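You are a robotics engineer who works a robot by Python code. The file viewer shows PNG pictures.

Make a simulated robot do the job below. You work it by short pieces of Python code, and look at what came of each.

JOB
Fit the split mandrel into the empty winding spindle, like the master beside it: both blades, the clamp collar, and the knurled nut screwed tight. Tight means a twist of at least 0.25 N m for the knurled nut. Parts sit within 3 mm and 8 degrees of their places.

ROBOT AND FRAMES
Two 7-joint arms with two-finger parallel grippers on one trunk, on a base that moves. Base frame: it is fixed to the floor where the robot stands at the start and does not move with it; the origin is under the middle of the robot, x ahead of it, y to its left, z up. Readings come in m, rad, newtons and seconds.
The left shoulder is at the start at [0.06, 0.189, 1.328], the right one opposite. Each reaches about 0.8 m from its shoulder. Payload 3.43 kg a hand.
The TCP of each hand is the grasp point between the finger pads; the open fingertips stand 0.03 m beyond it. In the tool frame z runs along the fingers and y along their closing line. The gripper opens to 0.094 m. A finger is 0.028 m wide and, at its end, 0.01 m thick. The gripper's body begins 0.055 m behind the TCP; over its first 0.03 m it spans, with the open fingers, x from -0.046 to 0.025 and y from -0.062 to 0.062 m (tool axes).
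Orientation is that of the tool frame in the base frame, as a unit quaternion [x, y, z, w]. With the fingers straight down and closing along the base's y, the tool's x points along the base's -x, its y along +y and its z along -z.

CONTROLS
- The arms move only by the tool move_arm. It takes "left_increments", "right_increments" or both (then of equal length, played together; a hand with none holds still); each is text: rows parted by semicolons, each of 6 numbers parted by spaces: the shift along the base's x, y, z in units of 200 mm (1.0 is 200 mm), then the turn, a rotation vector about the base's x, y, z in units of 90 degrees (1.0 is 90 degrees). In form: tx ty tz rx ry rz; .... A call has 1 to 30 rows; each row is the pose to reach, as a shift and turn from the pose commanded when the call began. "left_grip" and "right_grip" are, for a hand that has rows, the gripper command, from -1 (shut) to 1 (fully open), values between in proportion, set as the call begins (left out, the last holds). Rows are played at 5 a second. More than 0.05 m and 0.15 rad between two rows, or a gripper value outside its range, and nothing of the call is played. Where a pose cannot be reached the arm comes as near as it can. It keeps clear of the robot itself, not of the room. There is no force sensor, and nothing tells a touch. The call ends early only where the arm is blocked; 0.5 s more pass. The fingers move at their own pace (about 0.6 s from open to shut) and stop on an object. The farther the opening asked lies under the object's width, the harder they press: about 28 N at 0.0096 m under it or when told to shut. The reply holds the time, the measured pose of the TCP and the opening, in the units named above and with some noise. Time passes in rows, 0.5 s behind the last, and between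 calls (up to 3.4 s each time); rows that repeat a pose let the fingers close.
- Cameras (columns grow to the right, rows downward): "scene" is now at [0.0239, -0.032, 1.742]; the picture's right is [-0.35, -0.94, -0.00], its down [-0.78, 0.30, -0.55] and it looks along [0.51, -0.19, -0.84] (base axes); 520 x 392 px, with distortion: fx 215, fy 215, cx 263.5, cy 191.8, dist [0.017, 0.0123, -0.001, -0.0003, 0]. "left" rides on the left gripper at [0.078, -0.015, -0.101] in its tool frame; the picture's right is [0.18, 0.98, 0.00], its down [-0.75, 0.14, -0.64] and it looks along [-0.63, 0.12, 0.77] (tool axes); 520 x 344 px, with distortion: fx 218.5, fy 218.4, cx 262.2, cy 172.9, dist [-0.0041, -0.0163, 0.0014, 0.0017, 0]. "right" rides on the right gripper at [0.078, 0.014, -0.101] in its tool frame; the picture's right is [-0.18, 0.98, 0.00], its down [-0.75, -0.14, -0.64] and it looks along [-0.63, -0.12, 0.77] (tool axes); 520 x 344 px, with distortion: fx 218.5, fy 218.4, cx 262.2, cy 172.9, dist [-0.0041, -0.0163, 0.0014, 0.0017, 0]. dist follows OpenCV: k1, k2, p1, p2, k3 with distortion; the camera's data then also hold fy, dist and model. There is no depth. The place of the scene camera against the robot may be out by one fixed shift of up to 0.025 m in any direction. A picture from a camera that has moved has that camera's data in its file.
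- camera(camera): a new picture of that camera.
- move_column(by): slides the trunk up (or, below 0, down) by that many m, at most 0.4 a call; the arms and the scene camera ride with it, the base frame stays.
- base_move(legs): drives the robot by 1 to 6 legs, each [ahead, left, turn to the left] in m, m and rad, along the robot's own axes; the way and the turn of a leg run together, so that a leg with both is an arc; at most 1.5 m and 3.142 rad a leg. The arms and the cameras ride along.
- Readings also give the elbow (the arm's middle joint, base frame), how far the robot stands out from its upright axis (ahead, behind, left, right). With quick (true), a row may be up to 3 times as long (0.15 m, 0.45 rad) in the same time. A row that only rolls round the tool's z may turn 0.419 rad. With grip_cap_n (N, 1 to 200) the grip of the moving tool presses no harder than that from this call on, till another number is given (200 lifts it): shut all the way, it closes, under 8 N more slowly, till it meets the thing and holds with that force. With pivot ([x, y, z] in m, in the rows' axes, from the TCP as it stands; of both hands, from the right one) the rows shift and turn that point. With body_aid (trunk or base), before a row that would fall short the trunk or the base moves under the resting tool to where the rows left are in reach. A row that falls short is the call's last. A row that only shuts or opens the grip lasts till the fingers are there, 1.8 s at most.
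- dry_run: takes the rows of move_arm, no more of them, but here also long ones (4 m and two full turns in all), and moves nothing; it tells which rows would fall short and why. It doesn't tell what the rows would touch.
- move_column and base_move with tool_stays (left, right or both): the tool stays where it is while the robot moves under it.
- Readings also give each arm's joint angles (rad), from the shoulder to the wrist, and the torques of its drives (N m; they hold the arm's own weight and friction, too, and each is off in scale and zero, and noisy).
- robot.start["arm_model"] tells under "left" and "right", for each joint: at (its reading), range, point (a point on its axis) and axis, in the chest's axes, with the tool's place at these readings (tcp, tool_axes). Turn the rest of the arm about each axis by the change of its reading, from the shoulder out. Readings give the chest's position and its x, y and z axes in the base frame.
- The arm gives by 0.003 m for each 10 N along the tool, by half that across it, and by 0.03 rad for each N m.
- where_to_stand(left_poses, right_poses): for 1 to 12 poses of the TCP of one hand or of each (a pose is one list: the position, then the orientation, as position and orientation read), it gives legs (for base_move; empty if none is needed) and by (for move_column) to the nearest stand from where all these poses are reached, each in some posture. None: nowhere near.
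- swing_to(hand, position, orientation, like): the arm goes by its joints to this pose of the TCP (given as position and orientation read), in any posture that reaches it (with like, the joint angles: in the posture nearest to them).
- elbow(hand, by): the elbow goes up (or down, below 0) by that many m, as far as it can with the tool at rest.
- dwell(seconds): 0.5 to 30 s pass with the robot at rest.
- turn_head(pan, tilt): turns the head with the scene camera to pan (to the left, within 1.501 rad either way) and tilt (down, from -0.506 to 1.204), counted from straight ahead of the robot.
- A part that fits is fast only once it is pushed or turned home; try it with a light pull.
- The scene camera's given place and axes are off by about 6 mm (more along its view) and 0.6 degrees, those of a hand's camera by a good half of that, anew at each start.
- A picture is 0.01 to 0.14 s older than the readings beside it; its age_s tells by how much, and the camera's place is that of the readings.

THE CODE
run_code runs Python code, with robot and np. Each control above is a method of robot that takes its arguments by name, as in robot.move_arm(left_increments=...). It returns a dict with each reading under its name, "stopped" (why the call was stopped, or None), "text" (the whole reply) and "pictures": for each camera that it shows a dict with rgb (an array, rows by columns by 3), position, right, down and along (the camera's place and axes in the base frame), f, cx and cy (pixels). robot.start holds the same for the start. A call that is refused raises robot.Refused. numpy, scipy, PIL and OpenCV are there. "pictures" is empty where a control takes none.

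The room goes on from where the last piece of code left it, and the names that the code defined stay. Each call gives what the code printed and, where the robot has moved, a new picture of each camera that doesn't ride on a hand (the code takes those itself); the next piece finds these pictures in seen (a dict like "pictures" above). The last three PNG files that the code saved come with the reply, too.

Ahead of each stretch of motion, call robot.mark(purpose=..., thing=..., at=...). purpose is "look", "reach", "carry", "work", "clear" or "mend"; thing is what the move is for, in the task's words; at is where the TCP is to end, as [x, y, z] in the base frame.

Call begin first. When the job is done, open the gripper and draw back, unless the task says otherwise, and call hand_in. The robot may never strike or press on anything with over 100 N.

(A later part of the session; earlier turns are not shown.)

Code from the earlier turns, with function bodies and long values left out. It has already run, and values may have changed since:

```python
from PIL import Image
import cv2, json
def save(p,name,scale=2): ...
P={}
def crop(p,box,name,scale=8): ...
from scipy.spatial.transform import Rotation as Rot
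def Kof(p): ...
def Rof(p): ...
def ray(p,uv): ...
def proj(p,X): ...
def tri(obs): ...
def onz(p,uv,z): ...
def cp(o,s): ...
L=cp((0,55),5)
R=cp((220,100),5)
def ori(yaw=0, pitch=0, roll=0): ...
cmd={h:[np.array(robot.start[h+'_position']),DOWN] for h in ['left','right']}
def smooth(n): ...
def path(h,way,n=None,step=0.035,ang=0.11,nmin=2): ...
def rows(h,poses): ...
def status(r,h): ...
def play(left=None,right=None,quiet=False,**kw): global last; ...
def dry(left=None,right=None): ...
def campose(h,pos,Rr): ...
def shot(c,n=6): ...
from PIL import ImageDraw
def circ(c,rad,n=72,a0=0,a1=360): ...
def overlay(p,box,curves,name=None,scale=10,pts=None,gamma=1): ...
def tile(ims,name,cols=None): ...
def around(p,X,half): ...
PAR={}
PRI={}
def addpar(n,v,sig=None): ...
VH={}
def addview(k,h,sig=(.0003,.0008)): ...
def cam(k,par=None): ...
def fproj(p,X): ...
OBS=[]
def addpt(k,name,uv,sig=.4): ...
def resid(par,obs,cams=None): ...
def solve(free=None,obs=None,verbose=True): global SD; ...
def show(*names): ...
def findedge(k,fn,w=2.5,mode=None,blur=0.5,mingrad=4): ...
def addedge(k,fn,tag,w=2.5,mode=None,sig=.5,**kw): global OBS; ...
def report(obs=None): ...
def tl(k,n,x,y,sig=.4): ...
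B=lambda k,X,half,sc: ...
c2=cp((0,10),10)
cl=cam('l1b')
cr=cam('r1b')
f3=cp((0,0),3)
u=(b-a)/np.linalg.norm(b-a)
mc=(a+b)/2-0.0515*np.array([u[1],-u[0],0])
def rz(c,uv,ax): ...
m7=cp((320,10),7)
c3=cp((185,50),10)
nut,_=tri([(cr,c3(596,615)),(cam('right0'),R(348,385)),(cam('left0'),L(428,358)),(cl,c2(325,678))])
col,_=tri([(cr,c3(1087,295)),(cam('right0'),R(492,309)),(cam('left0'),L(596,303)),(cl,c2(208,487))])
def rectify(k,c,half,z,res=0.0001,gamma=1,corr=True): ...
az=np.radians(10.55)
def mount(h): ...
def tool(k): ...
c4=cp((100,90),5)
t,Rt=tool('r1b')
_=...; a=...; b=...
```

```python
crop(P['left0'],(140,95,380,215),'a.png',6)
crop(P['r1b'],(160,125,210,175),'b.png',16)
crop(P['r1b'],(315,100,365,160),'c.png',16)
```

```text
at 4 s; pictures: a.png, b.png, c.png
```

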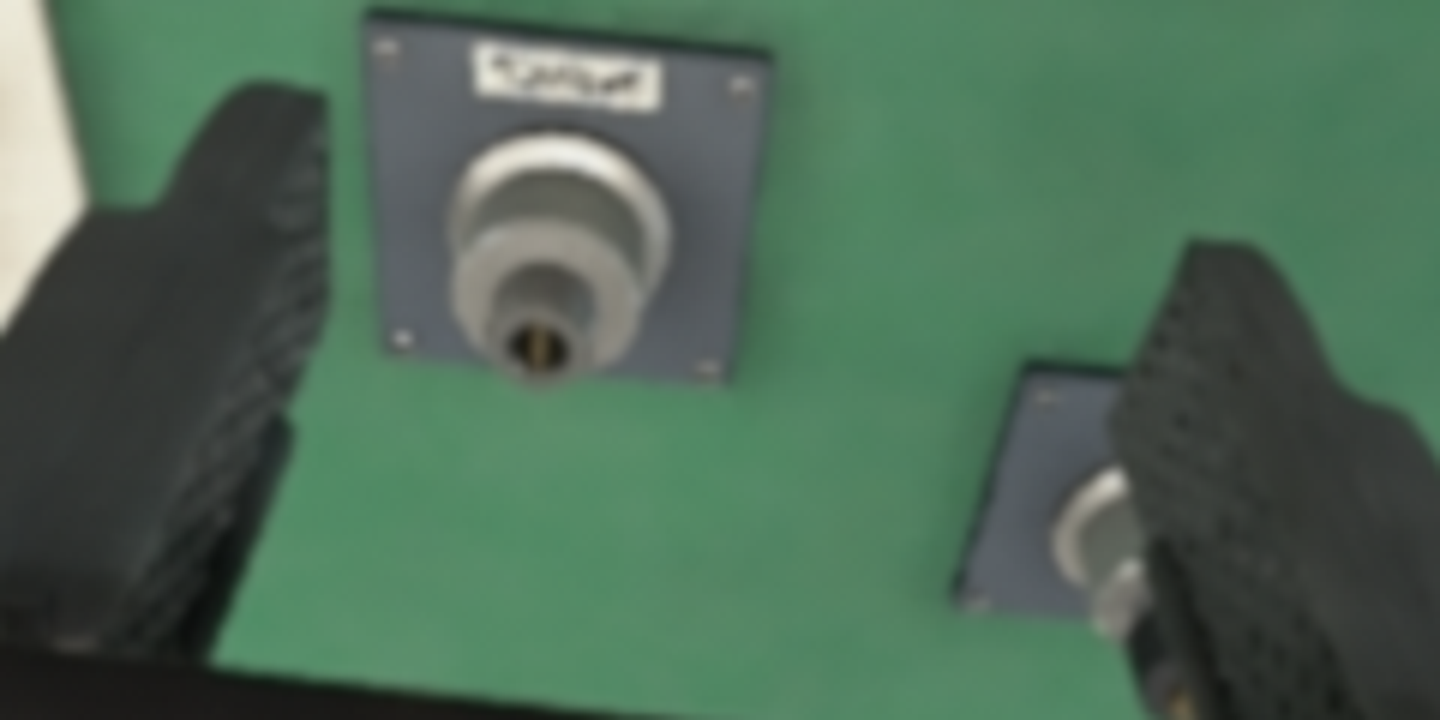

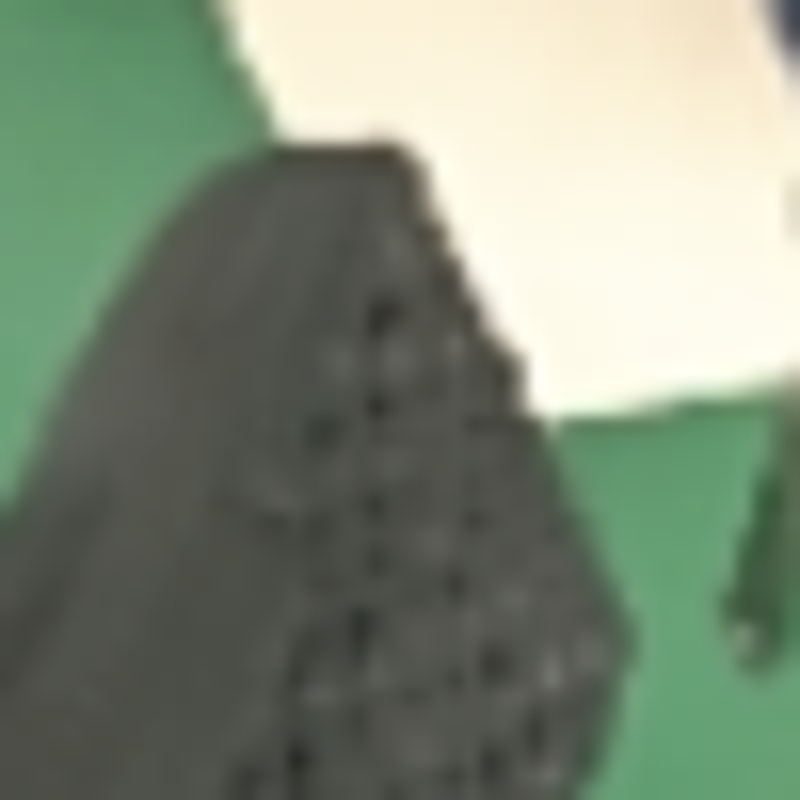

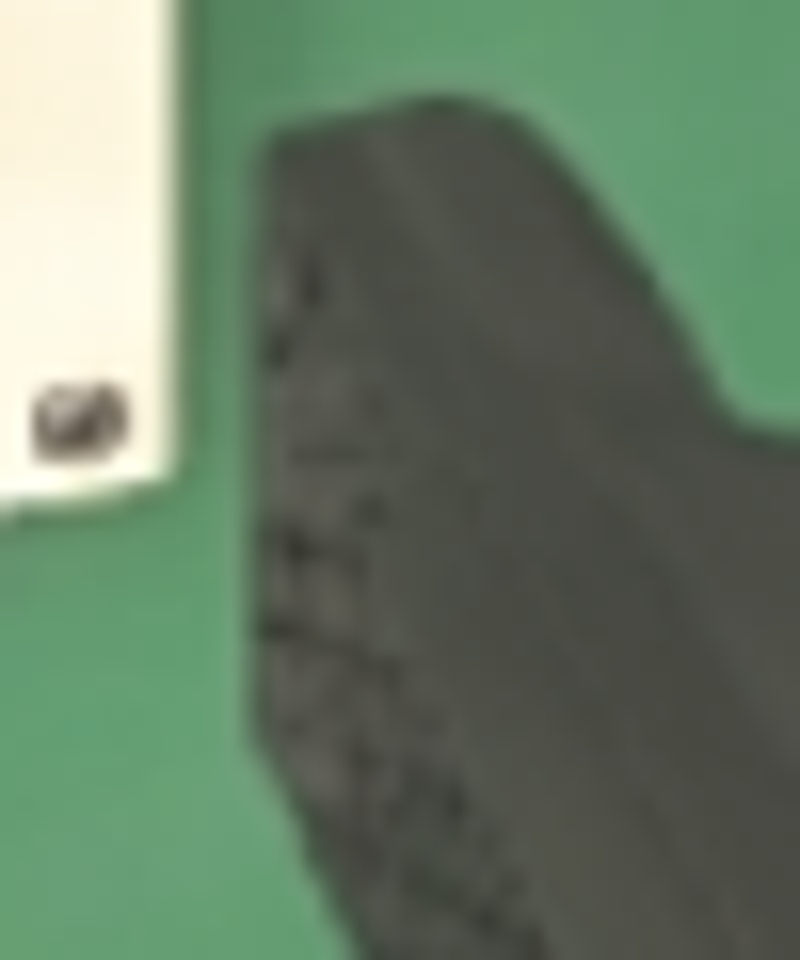

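```python
addpar('fing',[0.0135,0.030,0.0,0.0],[0.001,0.001,0.001,0.0005]) # half width, tip z, x centre, extra half gap
def fpt(k,sx,sy,gap):
    t,Rt=tool(k)
    def fn(par):
        f=par['fing']; d=par['v_'+k]; X=t+Rt@np.array([f[2]+sx*f[0],sy*(gap/2+f[3]),f[1]])
        R0=P[k]['_R'];pc=P[k]['position']; # move with the per-view correction
        return (pc+R0@d[:3]+R0@Rot.from_rotvec(d[3:]).apply(R0.T@(X-pc)))[None]
    return fn
def addf(k,sx,sy,gap,uv,sig=.5): OBS.append(dict(k=k,fn=fpt(k,sx,sy,gap),uv=np.array([uv]),n=None,sig=sig,tag='fing'))
cb=cp((160,125),16);cc=cp((315,100),16);ca=cp((140,95),6)
addf('r1b',1,-1,.094,cb(408,143));addf('r1b',-1,-1,.094,cb(640,640));addf('r1b',1,1,.094,cc(258,135));addf('r1b',-1,1,.094,cc(247,735))
addf('left0',1,-1,.094,ca(328,93),.6);addf('left0',-1,-1,.094,ca(328,318),.8);addf('left0',1,1,.094,ca(1190,238),.6);addf('left0',-1,1,.094,ca(1106,418),.8)
solve([n for n in PAR if n!='sp_r']);report([o for o in OBS if o['tag']=='fing']);show('m_left','m_right','fing','sp','tipL','tipR','t_nl','s_nl')
for h in ['left','right']: print(h,mount(h)[1]@PAR['m_'+h][:3]*1000)
```

```text
cost 14.329533791638193 n 118
r1b fing 2 rms px 0.23 | r1b fing 2 rms px 0.21 | r1b fing 2 rms px 0.34 | r1b fing 2 rms px 0.16 | left0 fing 2 rms px 0.04 | left0 fing 2 rms px 1.20 | left0 fing 2 rms px 0.21 | left0 fing 2 rms px 0.77 | 
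m_left [-1.39 -1.28 -0.44 -7.9  -1.84  1.61] +- [0.48 0.85 0.96 3.   2.3  2.14]
m_right [ 2.27 -0.54  2.01 -4.33 -0.15 -2.57] +- [0.46 0.84 0.88 2.61 2.45 1.98]
fing [13.59 29.09  0.3   0.52] +- [0.19 0.83 0.78 0.33]
sp [547.49   8.2  899.16] +- [0.81 0.73 0.99]
tipL [ 587.6  -200.92  929.44] +- [0.95 0.65 1.34]
tipR [ 593.6  -290.79  929.01] +- [1.15 1.01 1.64]
t_nl [ 483.03 -155.97  829.51] +- [0.96 0.66 1.61]
s_nl [493.53  55.79 832.12] +- [1.09 1.29 1.77]
left [ 0.9858 -1.5954  0.4814]
right [-1.274   2.0748  1.8838]
at 4 s; pictures: none, as the robot has not moved
```

```python
def g(w): return 2*w/0.094-1
def snap(k,h='right',n=8):
    P[k]=shot(h,n); addview(k,h); t,Rt=tool(k)
    print(k,'tool',t,'-cmd mm',(t-cmd[h][0])*1000,'rot-cmd deg',np.degrees((Rot.from_matrix(Rt)*cmd[h][1].inv()).as_rotvec()))
    return P[k]
off=np.array([0.0008,0.0010,0.0010])
YAW=3.9
robot.mark(purpose='reach',thing='first blade',at=[0.5876,-0.2009,0.927])
r=play(right=path('right',[(np.array([0.5876,-0.2009,0.975])-off,ori(YAW))],n=6),right_grip=g(0.026))
snap('r2'); save(P['r2'],'a.png',3)
overlay(cam('r2'),(225,45,305,165),[[PAR['tipL']],np.array([PAR['tipL'],PAR['tipL']-[0,0,.1]])],'b.png',10);
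```

```text
right pos [ 0.5871 -0.2002  0.9745] err mm [0.3 1.7 0.5] rot err deg [-0.0156  0.4583 -0.1161] gap 0.0254
   q [0.023, 1.316, -0.033, 1.119, 0.002, 0.745, -0.091] tq [-0.25, -16.94, -8.46, -4.75, -0.02, -0.12, -0.01]
r2 tool [ 0.5852 -0.2005  0.9759] -cmd mm [-1.5548  1.396   1.9446] rot-cmd deg [ 0.0249  0.2572 -0.0484]
at 5 s; pictures: scene, a.png, b.png
```

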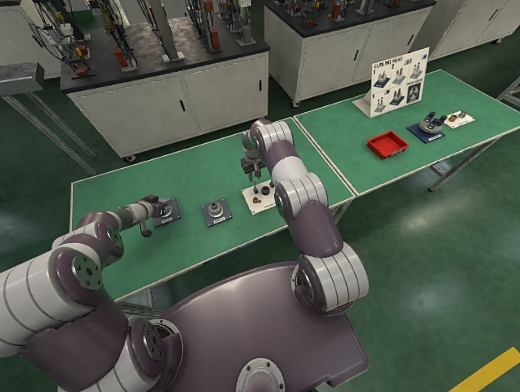

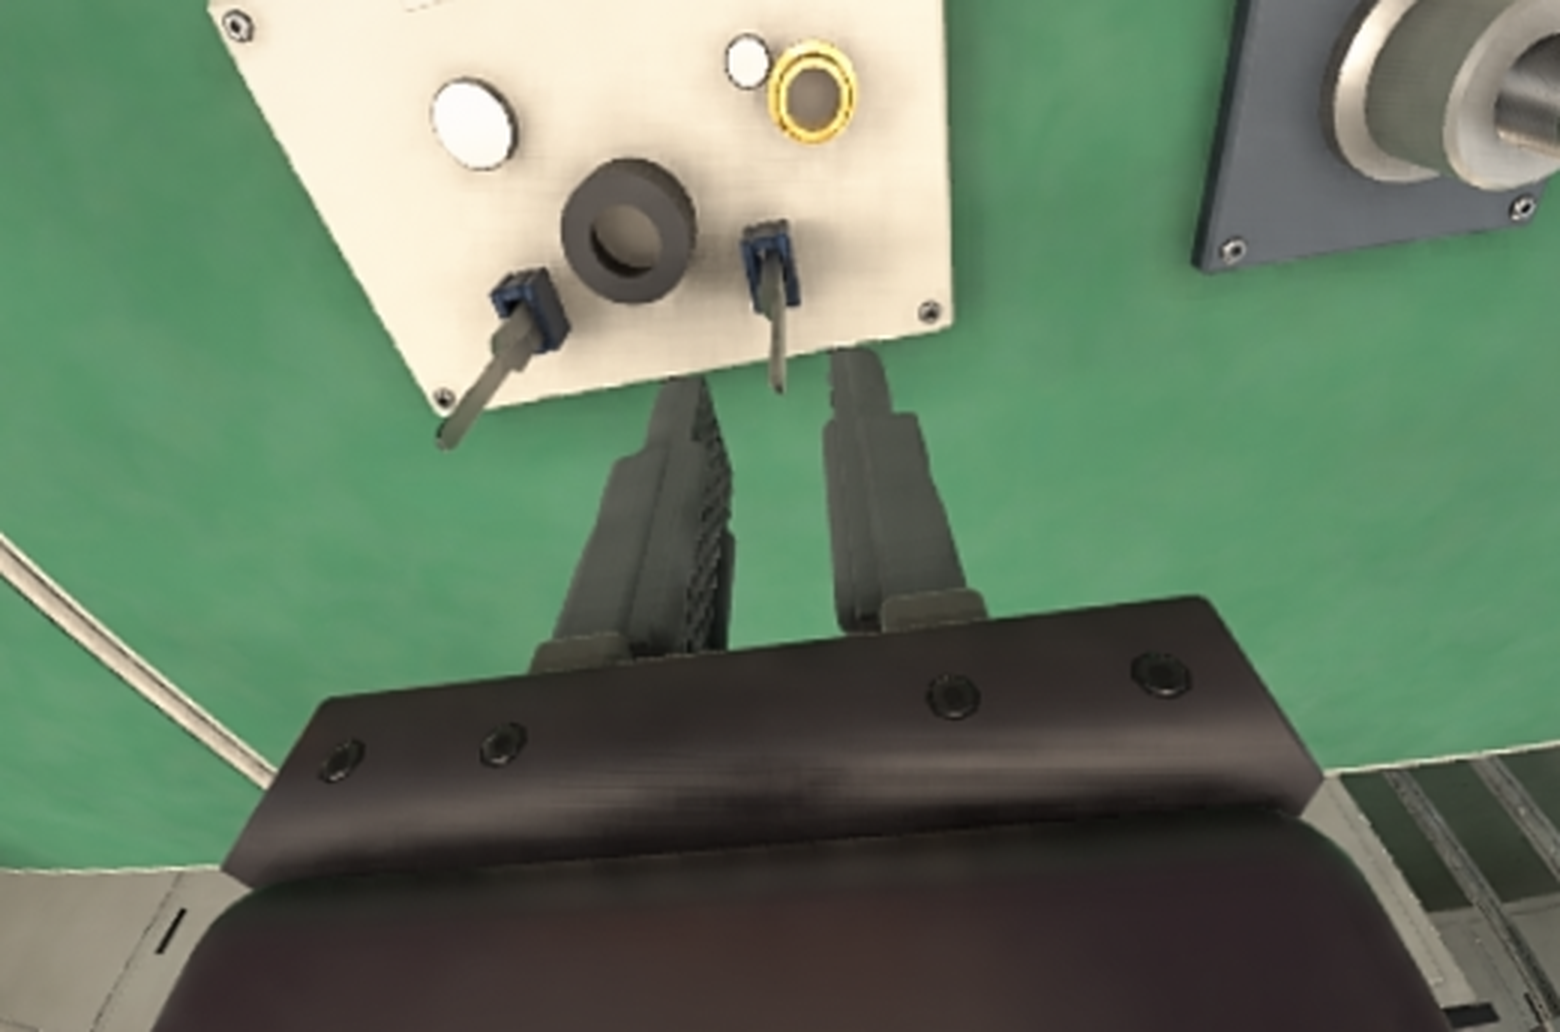

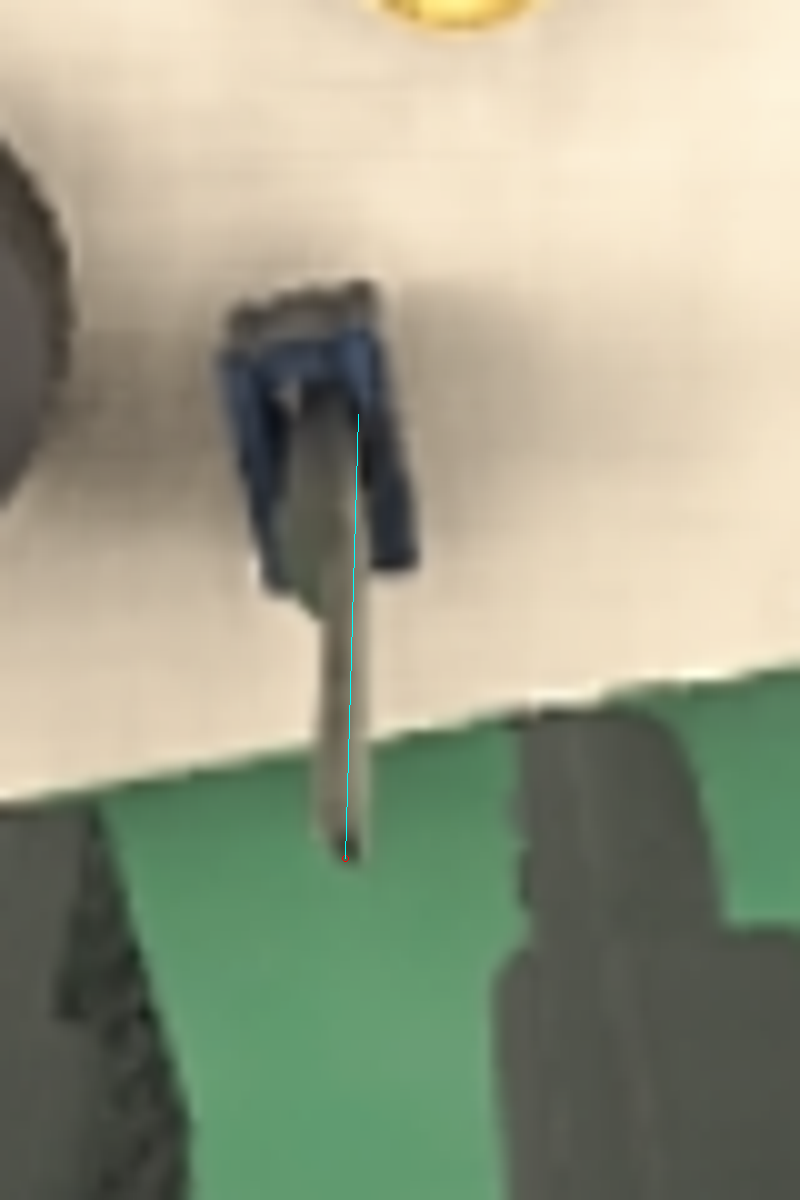

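```python
def sheet(k,names,half=8,scale=12,name='a.png',cols=None):
    c=cam(k); bx={n:around(c,PAR[n][:3],half) for n in names}
    tile([overlay(c,bx[n],[[PAR[n][:3]]],scale=scale) for n in names],name,cols)
    return lambda n,x,y,sig=.4: addpt(k,n,(bx[n][0]+((x%(2*half*scale))+.5)/scale-.5,bx[n][1]+((y%(2*half*scale))+.5)/scale-.5),sig)
ad=sheet('r2',['t_nr','t_fr','t_fl','s_fr','s_fl','tipL','tipR'],scale=16,cols=4)
q=robot.camera(camera='right')['pictures']['right'];print(q['position'],P['r2']['position'],q['age_s'])
```

```text
[ 0.5072 -0.1913  1.0771] [ 0.5072 -0.1913  1.0771] 0.094
at 5 s; pictures: a.png
```

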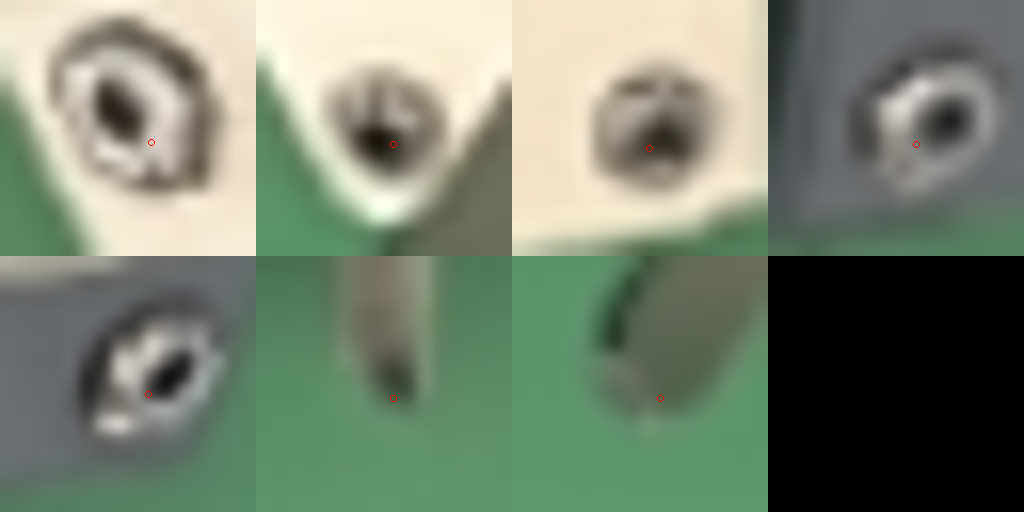

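```python
ad('t_nr',124,110);ad('t_fr',380,136);ad('t_fl',658,134);ad('s_fr',944,121);ad('s_fl',168,375);ad('tipL',392,386,.5);ad('tipR',645,392,.6)
for k in VH: PRI['v_'+k]=(np.zeros(6),np.array([.0006]*3+[.0015]*3))
solve([n for n in PAR if n!='sp_r']);report([o for o in OBS if o['k']=='r2']);show('m_left','m_right','fing','sp','tipL','tipR','t_nl','s_nl',*['v_'+k for k in VH])
def intool(k,X):
    """point in the true tool frame of view k (view correction included)"""
    c=cam(k); t,M=mount(VH[k]); m=PAR['m_'+VH[k]]
    Xc=Rof(c).T@(np.array(X)-c['position']); return t+M@(m[:3]+Rot.from_rotvec(m[3:]).apply(Xc))
print(intool('r2',PAR['tipL'])*1000)
```

```text
cost 14.351707695653271 n 138
r2 t_nr 2 rms px 0.05 | r2 t_fr 2 rms px 0.05 | r2 t_fl 2 rms px 0.06 | r2 s_fr 2 rms px 0.22 | r2 s_fl 2 rms px 0.04 | r2 tipL 2 rms px 0.08 | r2 tipR 2 rms px 0.14 | 
m_left [-1.28 -0.79  0.02 -5.09 -2.88  1.37] +- [0.5  0.88 1.04 3.22 2.36 2.23]
m_right [ 2.2  -0.31  2.64 -3.33  0.58 -1.67] +- [0.5  0.87 0.95 2.88 2.77 2.05]
fing [13.57 29.22  0.04  0.43] +- [0.19 0.86 0.79 0.34]
sp [547.22   8.13 899.37] +- [0.91 0.78 1.1 ]
tipL [ 587.27 -200.96  929.45] +- [1.01 0.58 1.46]
tipR [ 593.12 -290.58  929.18] +- [1.19 1.05 1.71]
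t_nl [ 482.59 -155.9   830.27] +- [1.03 0.71 1.68]
s_nl [493.09  55.22 833.17] +- [1.17 1.32 1.86]
v_right0 [ 0.2   0.27  0.08 -0.91  0.45  0.12] +- [0.56 0.55 0.56 1.34 1.25 1.32]
v_r1b [-0.2  -0.52 -0.39  1.34 -0.22 -0.63] +- [0.47 0.45 0.46 1.31 1.21 1.17]
v_left0 [ 0.24  0.46 -0.22 -1.02  0.07 -0.32] +- [0.55 0.54 0.56 1.36 1.32 1.38]
v_l1b [-0.2  -0.02 -0.08  0.15 -0.11  0.05] +- [0.57 0.56 0.57 1.42 1.35 1.43]
v_r2 [-0.11 -0.06  0.68 -0.49 -0.43  0.25] +- [0.48 0.46 0.49 1.38 1.27 1.21]
[-1.7767 -0.3694 45.9662]
at 5 s; pictures: none, as the robot has not moved
```

```python
def rel(h,d,Rr=None): return (cmd[h][0]+np.array(d),cmd[h][1] if Rr is None else Rr)
r=play(right=path('right',[rel('right',[0.0008,-0.0002,-0.049])],n=5))
snap('r3')
ad=sheet('r3',['t_fr','t_fl','s_fr','s_fl','tipL','tipR'],scale=16,cols=4)
save(P['r3'],'b.png',3)
```

```text
right pos [ 0.5858 -0.2006  0.9252] err mm [-1.8  1.5  0.2] rot err deg [ 0.2175  0.3515 -0.1161] gap 0.0254
   q [0.024, 1.457, -0.033, 0.991, 0.002, 0.728, -0.093] tq [-0.58, -16.99, -8.54, -4.43, -0.09, -0.09, 0.03]
r3 tool [ 0.5863 -0.2015  0.926 ] -cmd mm [-1.3317  0.6143  0.993 ] rot-cmd deg [ 0.0867  0.068  -0.1144]
at 7 s; pictures: scene, a.png, b.png
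```

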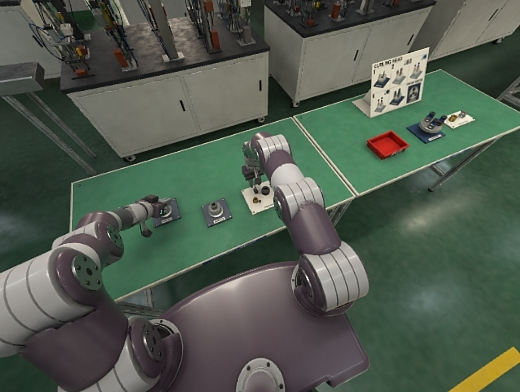

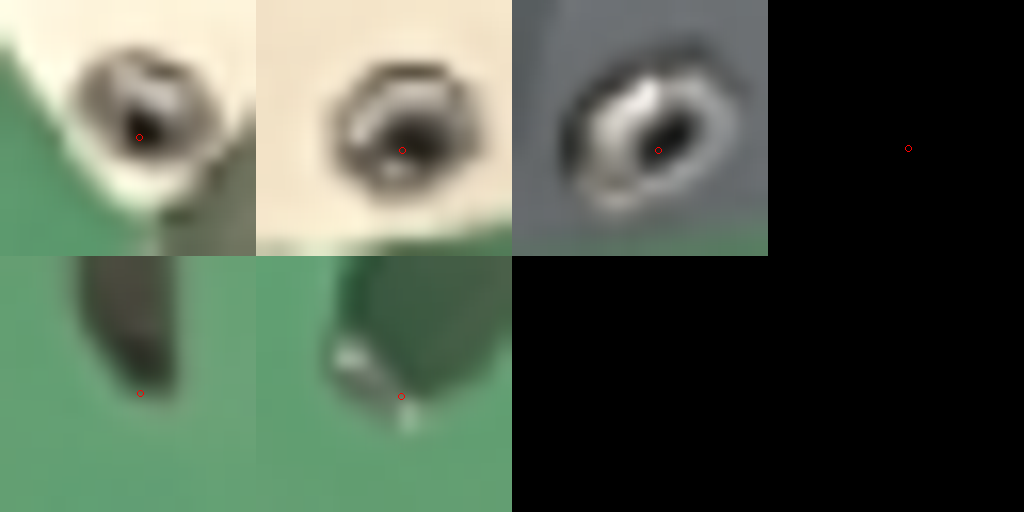

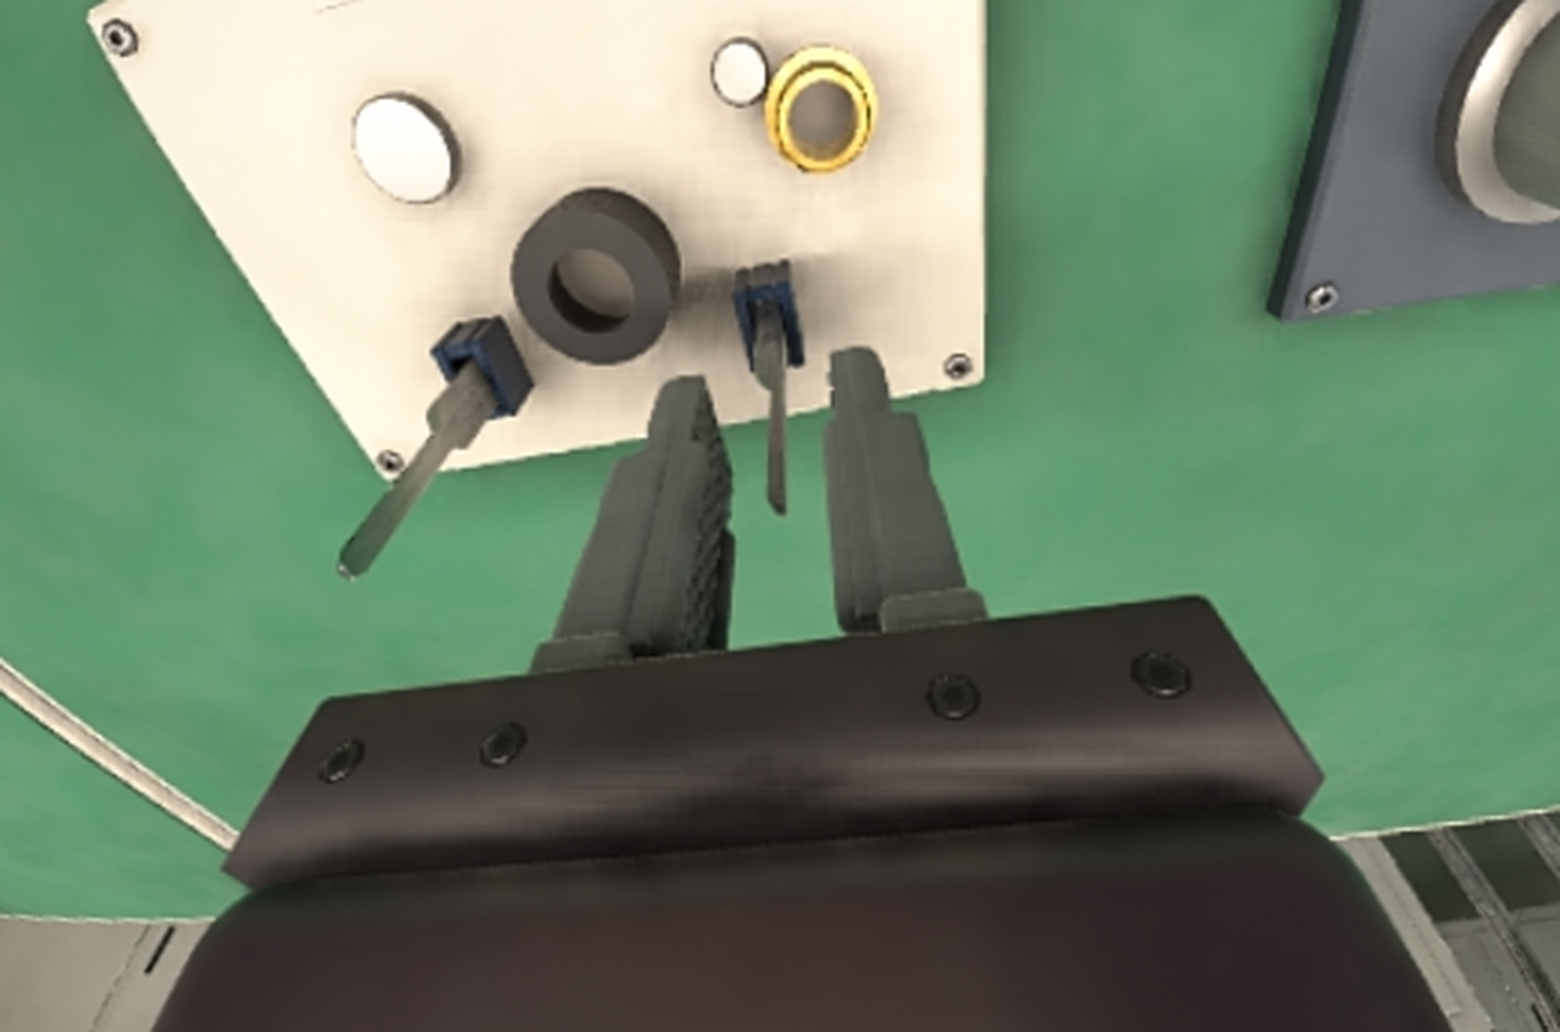

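```python
ad('t_fr',143,131);ad('t_fl',412,143);ad('s_fr',670,139);ad('tipL',146,384,.6);ad('tipR',384,390,.6)
addpt('r3','t_nr',f3(117,38),.5)
addpar('nut',[0.5695,-0.2505,0.8512]);addpar('nut_r',[0.0205,0.0115],.003)
addpar('col',[0.538,-0.186,0.850]);addpar('col_r',[0.0105,0.008,0.013],.003);addpar('col_fz',[0.836],.003)
addpt('r1b','nut',c3(596,615),.6);addpt('right0','nut',R(348,385),.7);addpt('left0','nut',L(428,358),.7);addpt('l1b','nut',c2(325,678),.8)
addpt('r1b','col',c3(1087,295),.6);addpt('right0','col',R(492,309),.7);addpt('left0','col',L(596,303),.7);addpt('l1b','col',c2(208,487),.8)
addpt('r3','nut',f3(592,290),1);addpt('r3','col',f3(822,119),1)
solve([n for n in PAR if n not in('sp_r','nut_r','col_r','col_fz')]);show('nut','col','tipL','tipR')
def C(n,rn,i,a0=0,a1=360,N=36,dz=0): return lambda par:circ(par[n]+[0,0,dz],par[rn][i],N,a0,a1)
ims=[]
for k in ['r1b','r2','r3']:
    c=cam(k)
    ims.append(overlay(c,around(c,PAR['nut'],32),[C('nut','nut_r',0)(PAR),C('nut','nut_r',1)(PAR)],scale=8,gamma=.7))
for k in ['r1b','r2','r3']:
    c=cam(k)
    ims.append(overlay(c,around(c,PAR['col'],25),[C('col','col_r',0)(PAR),C('col','col_r',1)(PAR),C('col','col_r',2,dz=-.014)(PAR)],scale=10))
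tile(ims,'a.png',3)
```

```text
cost 19.161833786881704 n 176
nut [ 568.5  -249.35  853.12] +- [1.04 0.76 1.65]
col [ 536.77 -185.43  851.6 ] +- [0.92 0.57 1.45]
tipL [ 586.89 -200.73  930.04] +- [0.95 0.4  1.3 ]
tipR [ 592.39 -289.86  930.18] +- [1.05 0.89 1.39]
at 7 s; pictures: a.png
```

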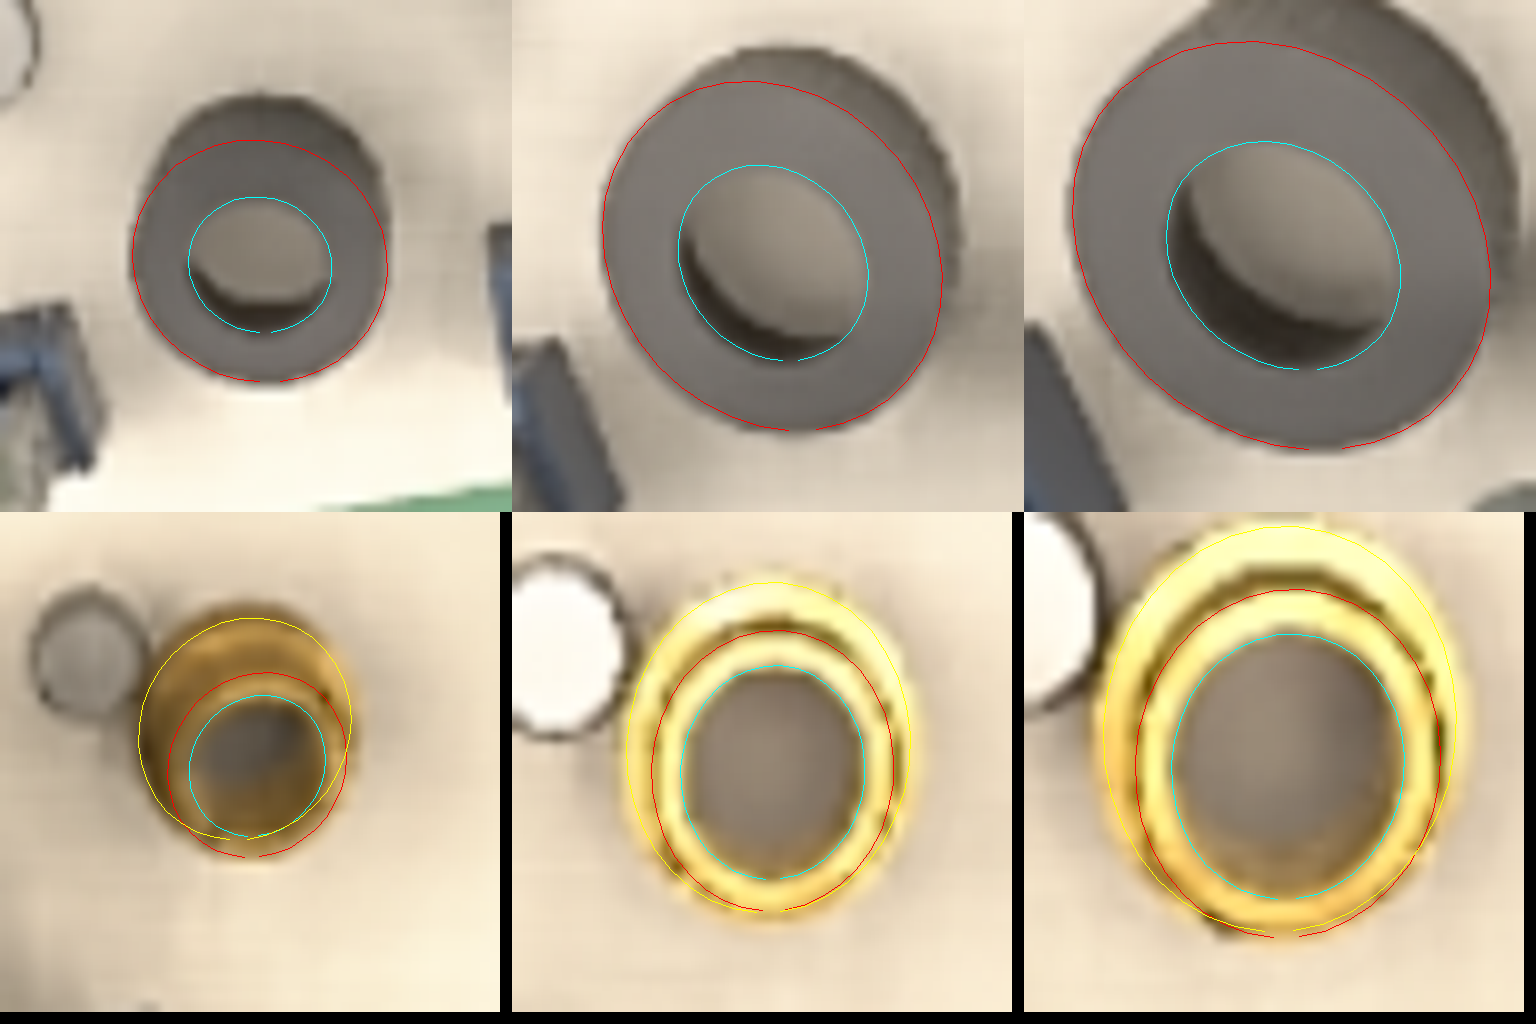

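```python
for k in ['r2','r3']:
    addedge(k,C('nut','nut_r',1),'nut_in',w=1.5); addedge(k,C('col','col_r',1),'col_in',w=1.5)
    addedge(k,C('nut','nut_r',0,-100,50),'nut_out',w=1.5)
OBS[:]=[o for o in OBS if not(o['k']=='r3' and o['tag'] in('nut','col'))]
solve([n for n in PAR if n not in('sp_r','col_fz')]);show('nut','nut_r','col','col_r','tipL','tipR','sp','m_right');print(intool('r3',PAR['tipL'])*1000)
r=play(right=[rel('right',[0,0,0])],right_grip=-1)
snap('r4'); 
overlay(cam('r4'),(215,70,305,200),[],'a.png',8)
ex=np.array([np.cos(np.radians(YAW)),np.sin(np.radians(YAW)),0]);ey=np.array([-ex[1],ex[0],0]);ez=np.array([0,0,1.])
hover=np.r_[PAR['sp'][:2],1.010]+0.0026*ey
p0=cmd['right'][0]
def carry(p0,p1,y0,y1,lift,n,nl=4):
    out=[]
    for i in range(1,nl+1): out.append((p0+ez*lift*(i/nl)**1.4,ori(y0)))
    pa=out[-1][0]
    for i in range(1,n+1):
        t=i/n; s=t*t*(3-2*t); zz=1-(1-min(1,t*2.2))**2
        ya=np.interp(t,[0,1],[y0,y1])
        p=pa+(p1-pa)*s; p[2]=pa[2]+(p1[2]-pa[2])*zz
        out.append((p,ori(ya)))
    return out
cp1=carry(p0,hover,YAW,YAW+180,0.034,22)
dry(right=cp1)
```

```text
cost 35.33297748054294 n 385
nut [ 568.79 -249.96  852.2 ] +- [0.88 0.52 1.47]
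nut_r [21.   11.36] +- [0.15 0.09]
col [ 536.64 -185.42  851.57] +- [0.82 0.36 1.41]
col_r [10.5  8.1 13. ] +- [3.   0.06 3.  ]
tipL [ 586.79 -200.74  930.06] +- [0.94 0.4  1.29]
tipR [ 592.34 -289.86  930.12] +- [1.04 0.88 1.38]
sp [546.87   8.14 899.77] +- [0.86 0.64 1.04]
m_right [ 2.14  0.22  2.88 -1.37  1.23 -1.64] +- [0.44 0.82 0.93 2.5  2.36 1.95]
[-0.3446  0.7918 -4.0323]
right pos [ 0.5854 -0.2002  0.925 ] err mm [-2.2  1.9  0. ] rot err deg [-0.1146 -0.0039 -0.1161] gap 0.0027
   q [0.023, 1.452, -0.03, 1.0, -0.002, 0.716, -0.087] tq [-0.6, -16.96, -8.15, -4.27, -0.11, -0.06, 0.09]
r4 tool [ 0.5865 -0.2008  0.9253] -cmd mm [-1.1407  1.2648  0.2963] rot-cmd deg [-0.0565  0.0095 -0.1856]
right hand would fall short: row 26 (row 26: joint 7 at its end (1 is at the shoulder); short by 0.001 m and 0.436 rad; another posture of the arm reaches the last pose; with body_aid the robot looks for a place from which the rows are in reach)
at 8 s; pictures: scene, a.png
```

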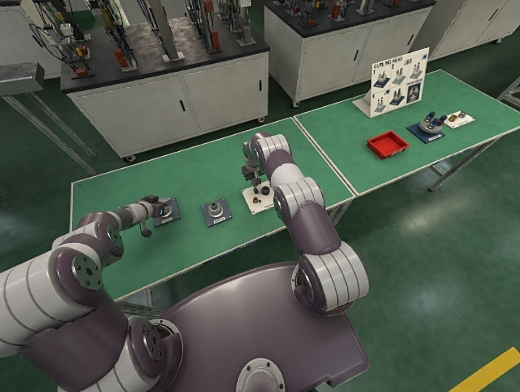

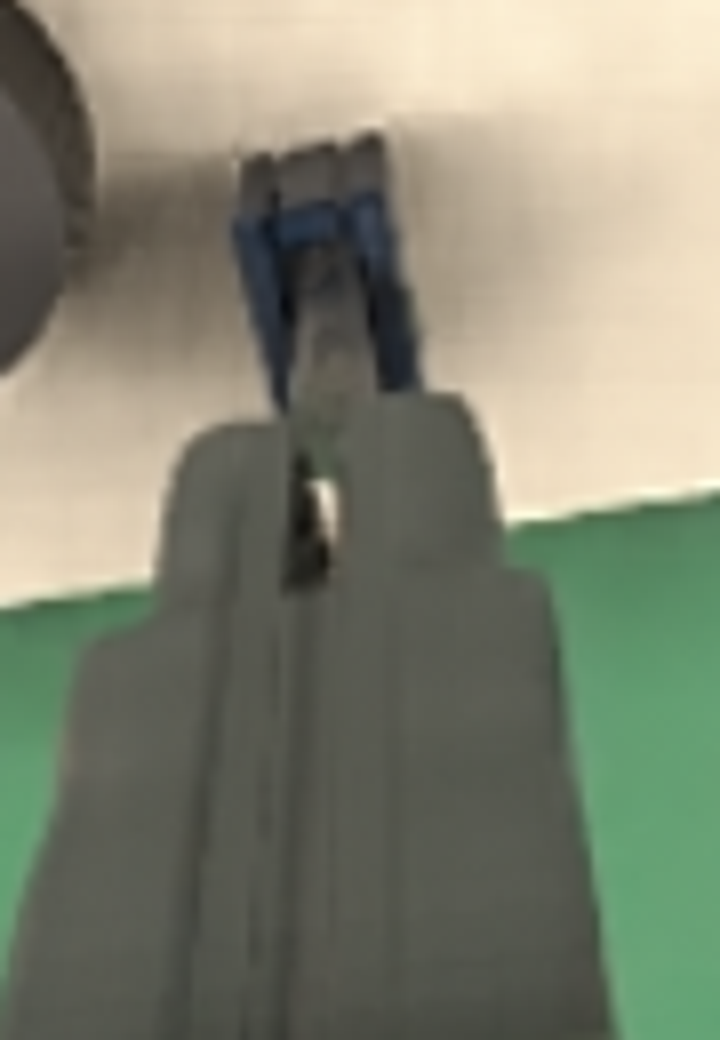

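```python
def rows(h,poses):
    p0,R0=cmd[h]; out=[]; prev=np.zeros(3)
    for p,Rr in poses:
        rv=(Rr*R0.inv()).as_rotvec(); a=np.linalg.norm(rv)
        if a>1e-6:
            cands=[rv/a*(a+2*np.pi*k) for k in (-1,0,1)]; rv=min(cands,key=lambda c:np.linalg.norm(c-prev))
        prev=rv
        out.append(' '.join('%.5f'%x for x in np.r_[(p-p0)/0.2,rv/(np.pi/2)]))
    return '; '.join(out)
print(rows('right',cp1)[-200:])
dry(right=cp1)
dry(right=cp1+[(hover-ez*0.035,ori(YAW+180)),(hover-ez*0.035,ori(YAW+186))])
```

```text
; -0.19418 1.01021 0.42500 0.00000 0.00000 1.72727; -0.19979 1.03939 0.42500 0.00000 0.00000 1.81818; -0.20332 1.05778 0.42500 0.00000 0.00000 1.90909; -0.20455 1.06418 0.42500 0.00000 0.00000 2.00000
every row is in reach
every row is in reach
at 8 s; pictures: scene
```

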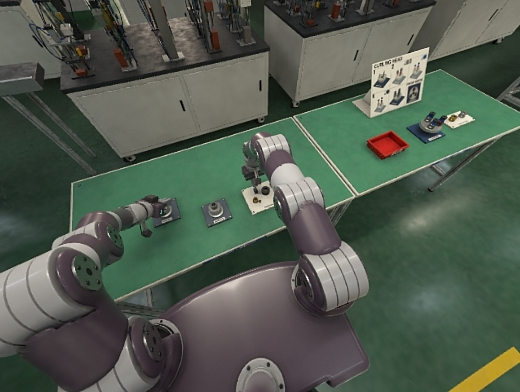

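```python
robot.mark(purpose='carry',thing='first blade',at=[float(hover[0]),float(hover[1]),0.977])
r=play(right=cp1+[cp1[-1]])
snap('r5'); snap('l5','left')
save(P['r5'],'a.png',3); crop(P['l5'],(20,20,160,190),'b.png',7)
```

```text
right pos [0.5457 0.0123 1.0107] err mm [-0.9899  1.5641  0.7   ] rot err deg [0.1146 0.0039 0.1131] gap 0.0024
   q [-0.393, 1.19, 0.033, 1.14, 0.002, 0.777, -2.819] tq [-0.86, -16.46, -9.28, -4.6, -0.11, -0.1, -0.02]
r5 tool [0.5443 0.013  1.0109] -cmd mm [-2.3938  2.2879  0.9148] rot-cmd deg [0.0331 0.2253 0.0116]
l5 tool [0.5784 0.1909 0.9741] -cmd mm [ 0.3674 -0.0511 -0.8622] rot-cmd deg [ 0.0405 -0.2638  0.0798]
at 14 s; pictures: scene, a.png, b.png
```

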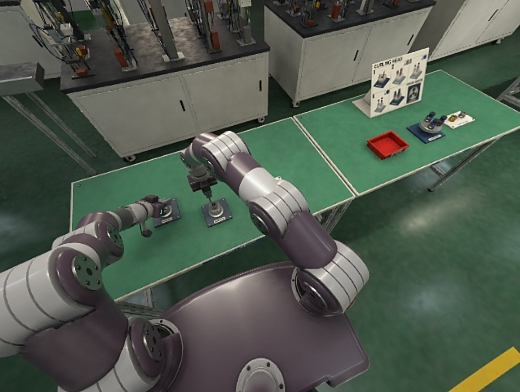

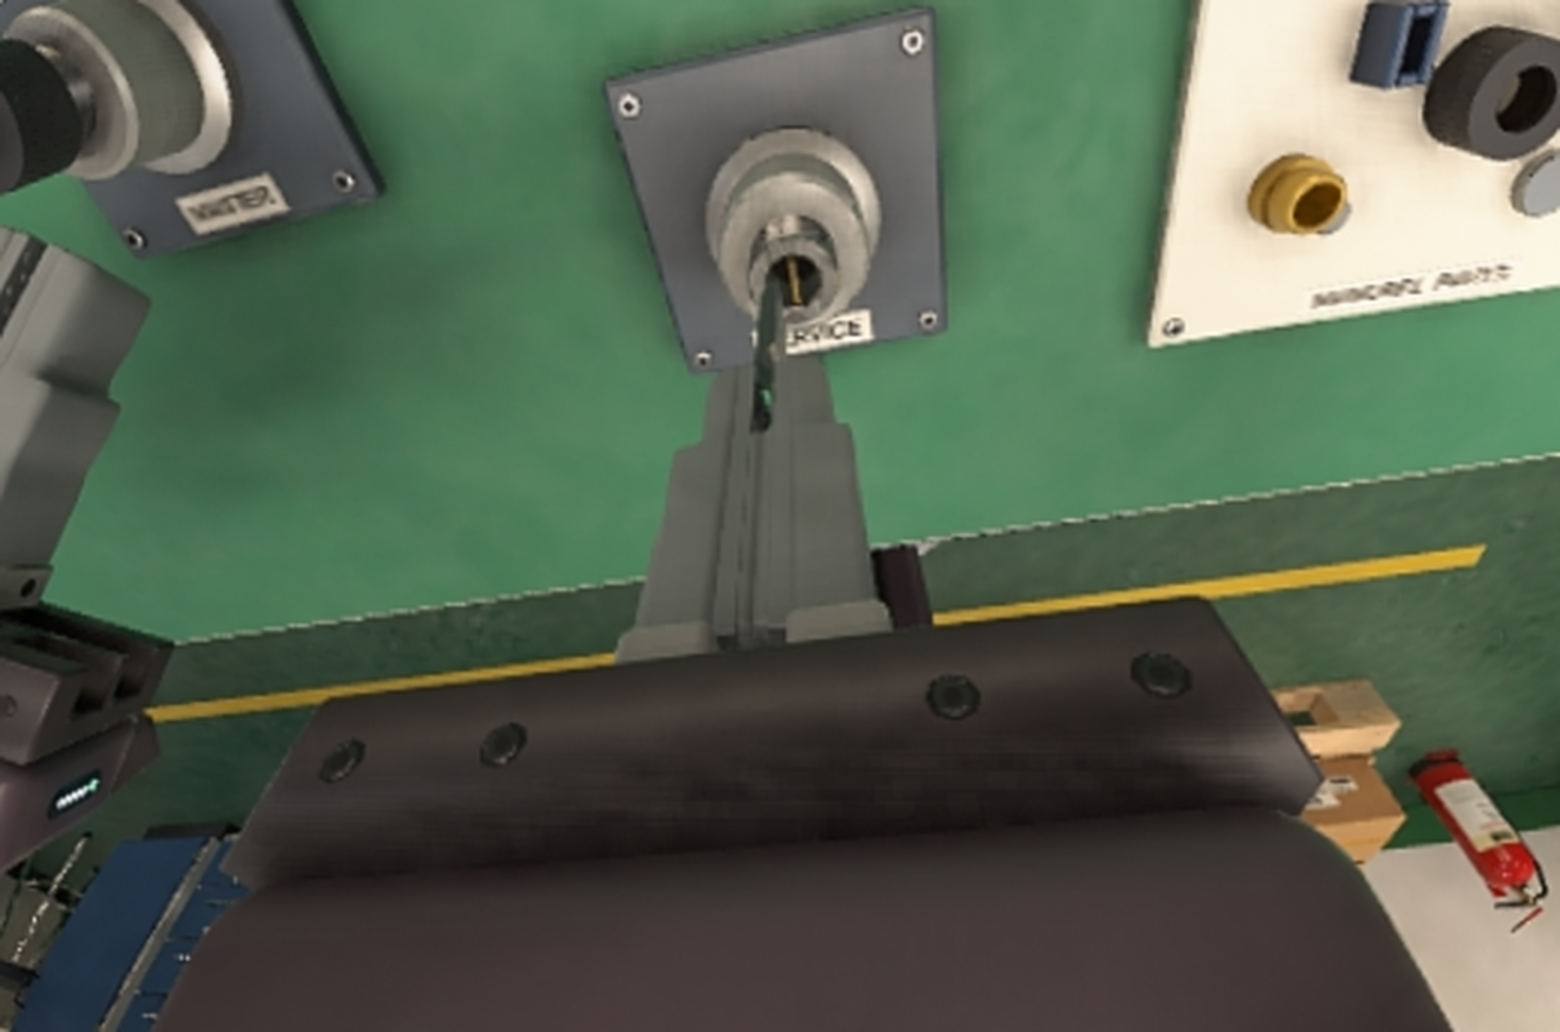

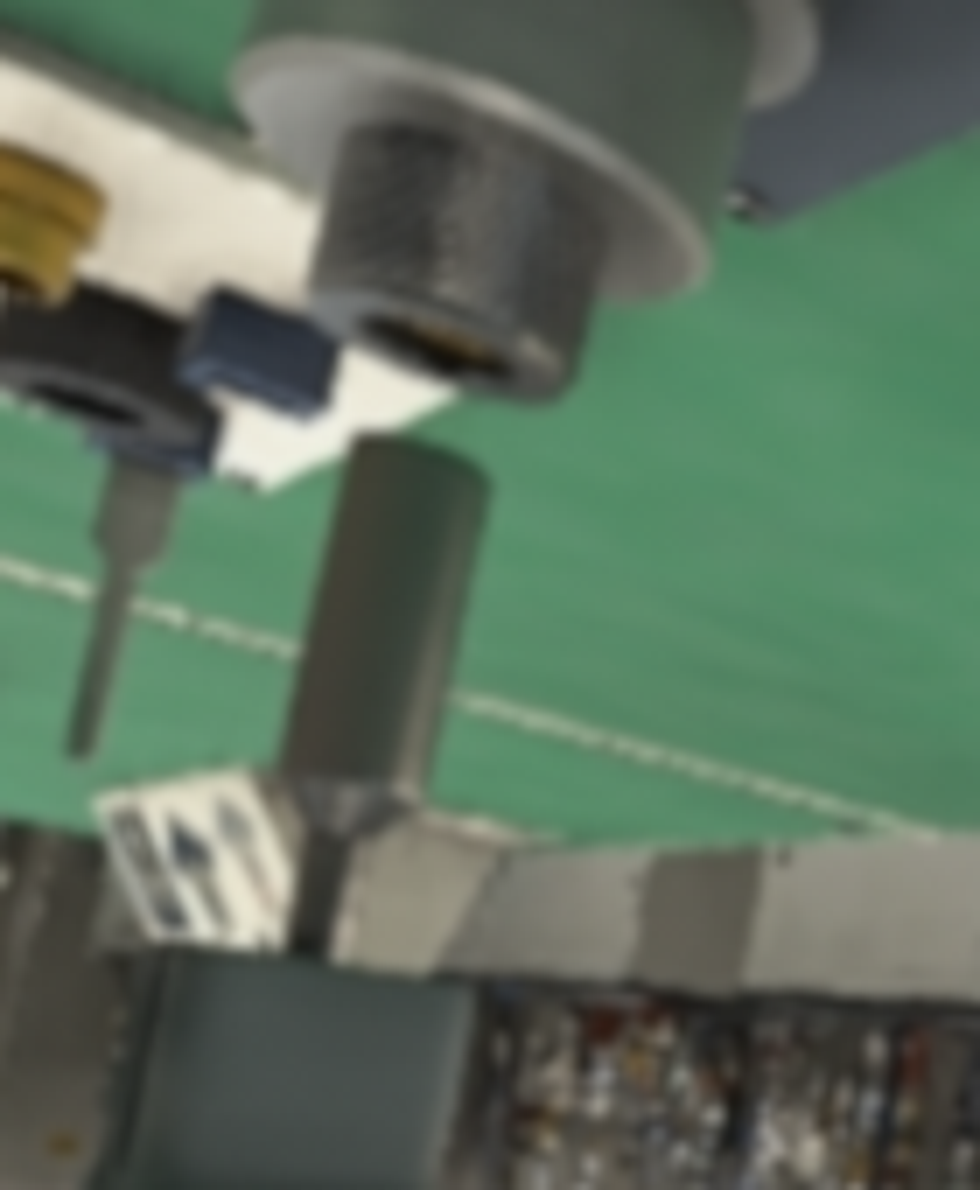

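```python
ad=sheet('r5',['s_nr','s_nl','s_fr','s_fl','t_nl','col','nut'],scale=12,cols=4,half=10)
c=cam('r5')
overlay(c,(235,65,295,150),[C('sp','sp_r',0)(PAR),C('sp','sp_r',1)(PAR)],'b.png',14,gamma=.7);
```

```text
at 14 s; pictures: a.png, b.png
```

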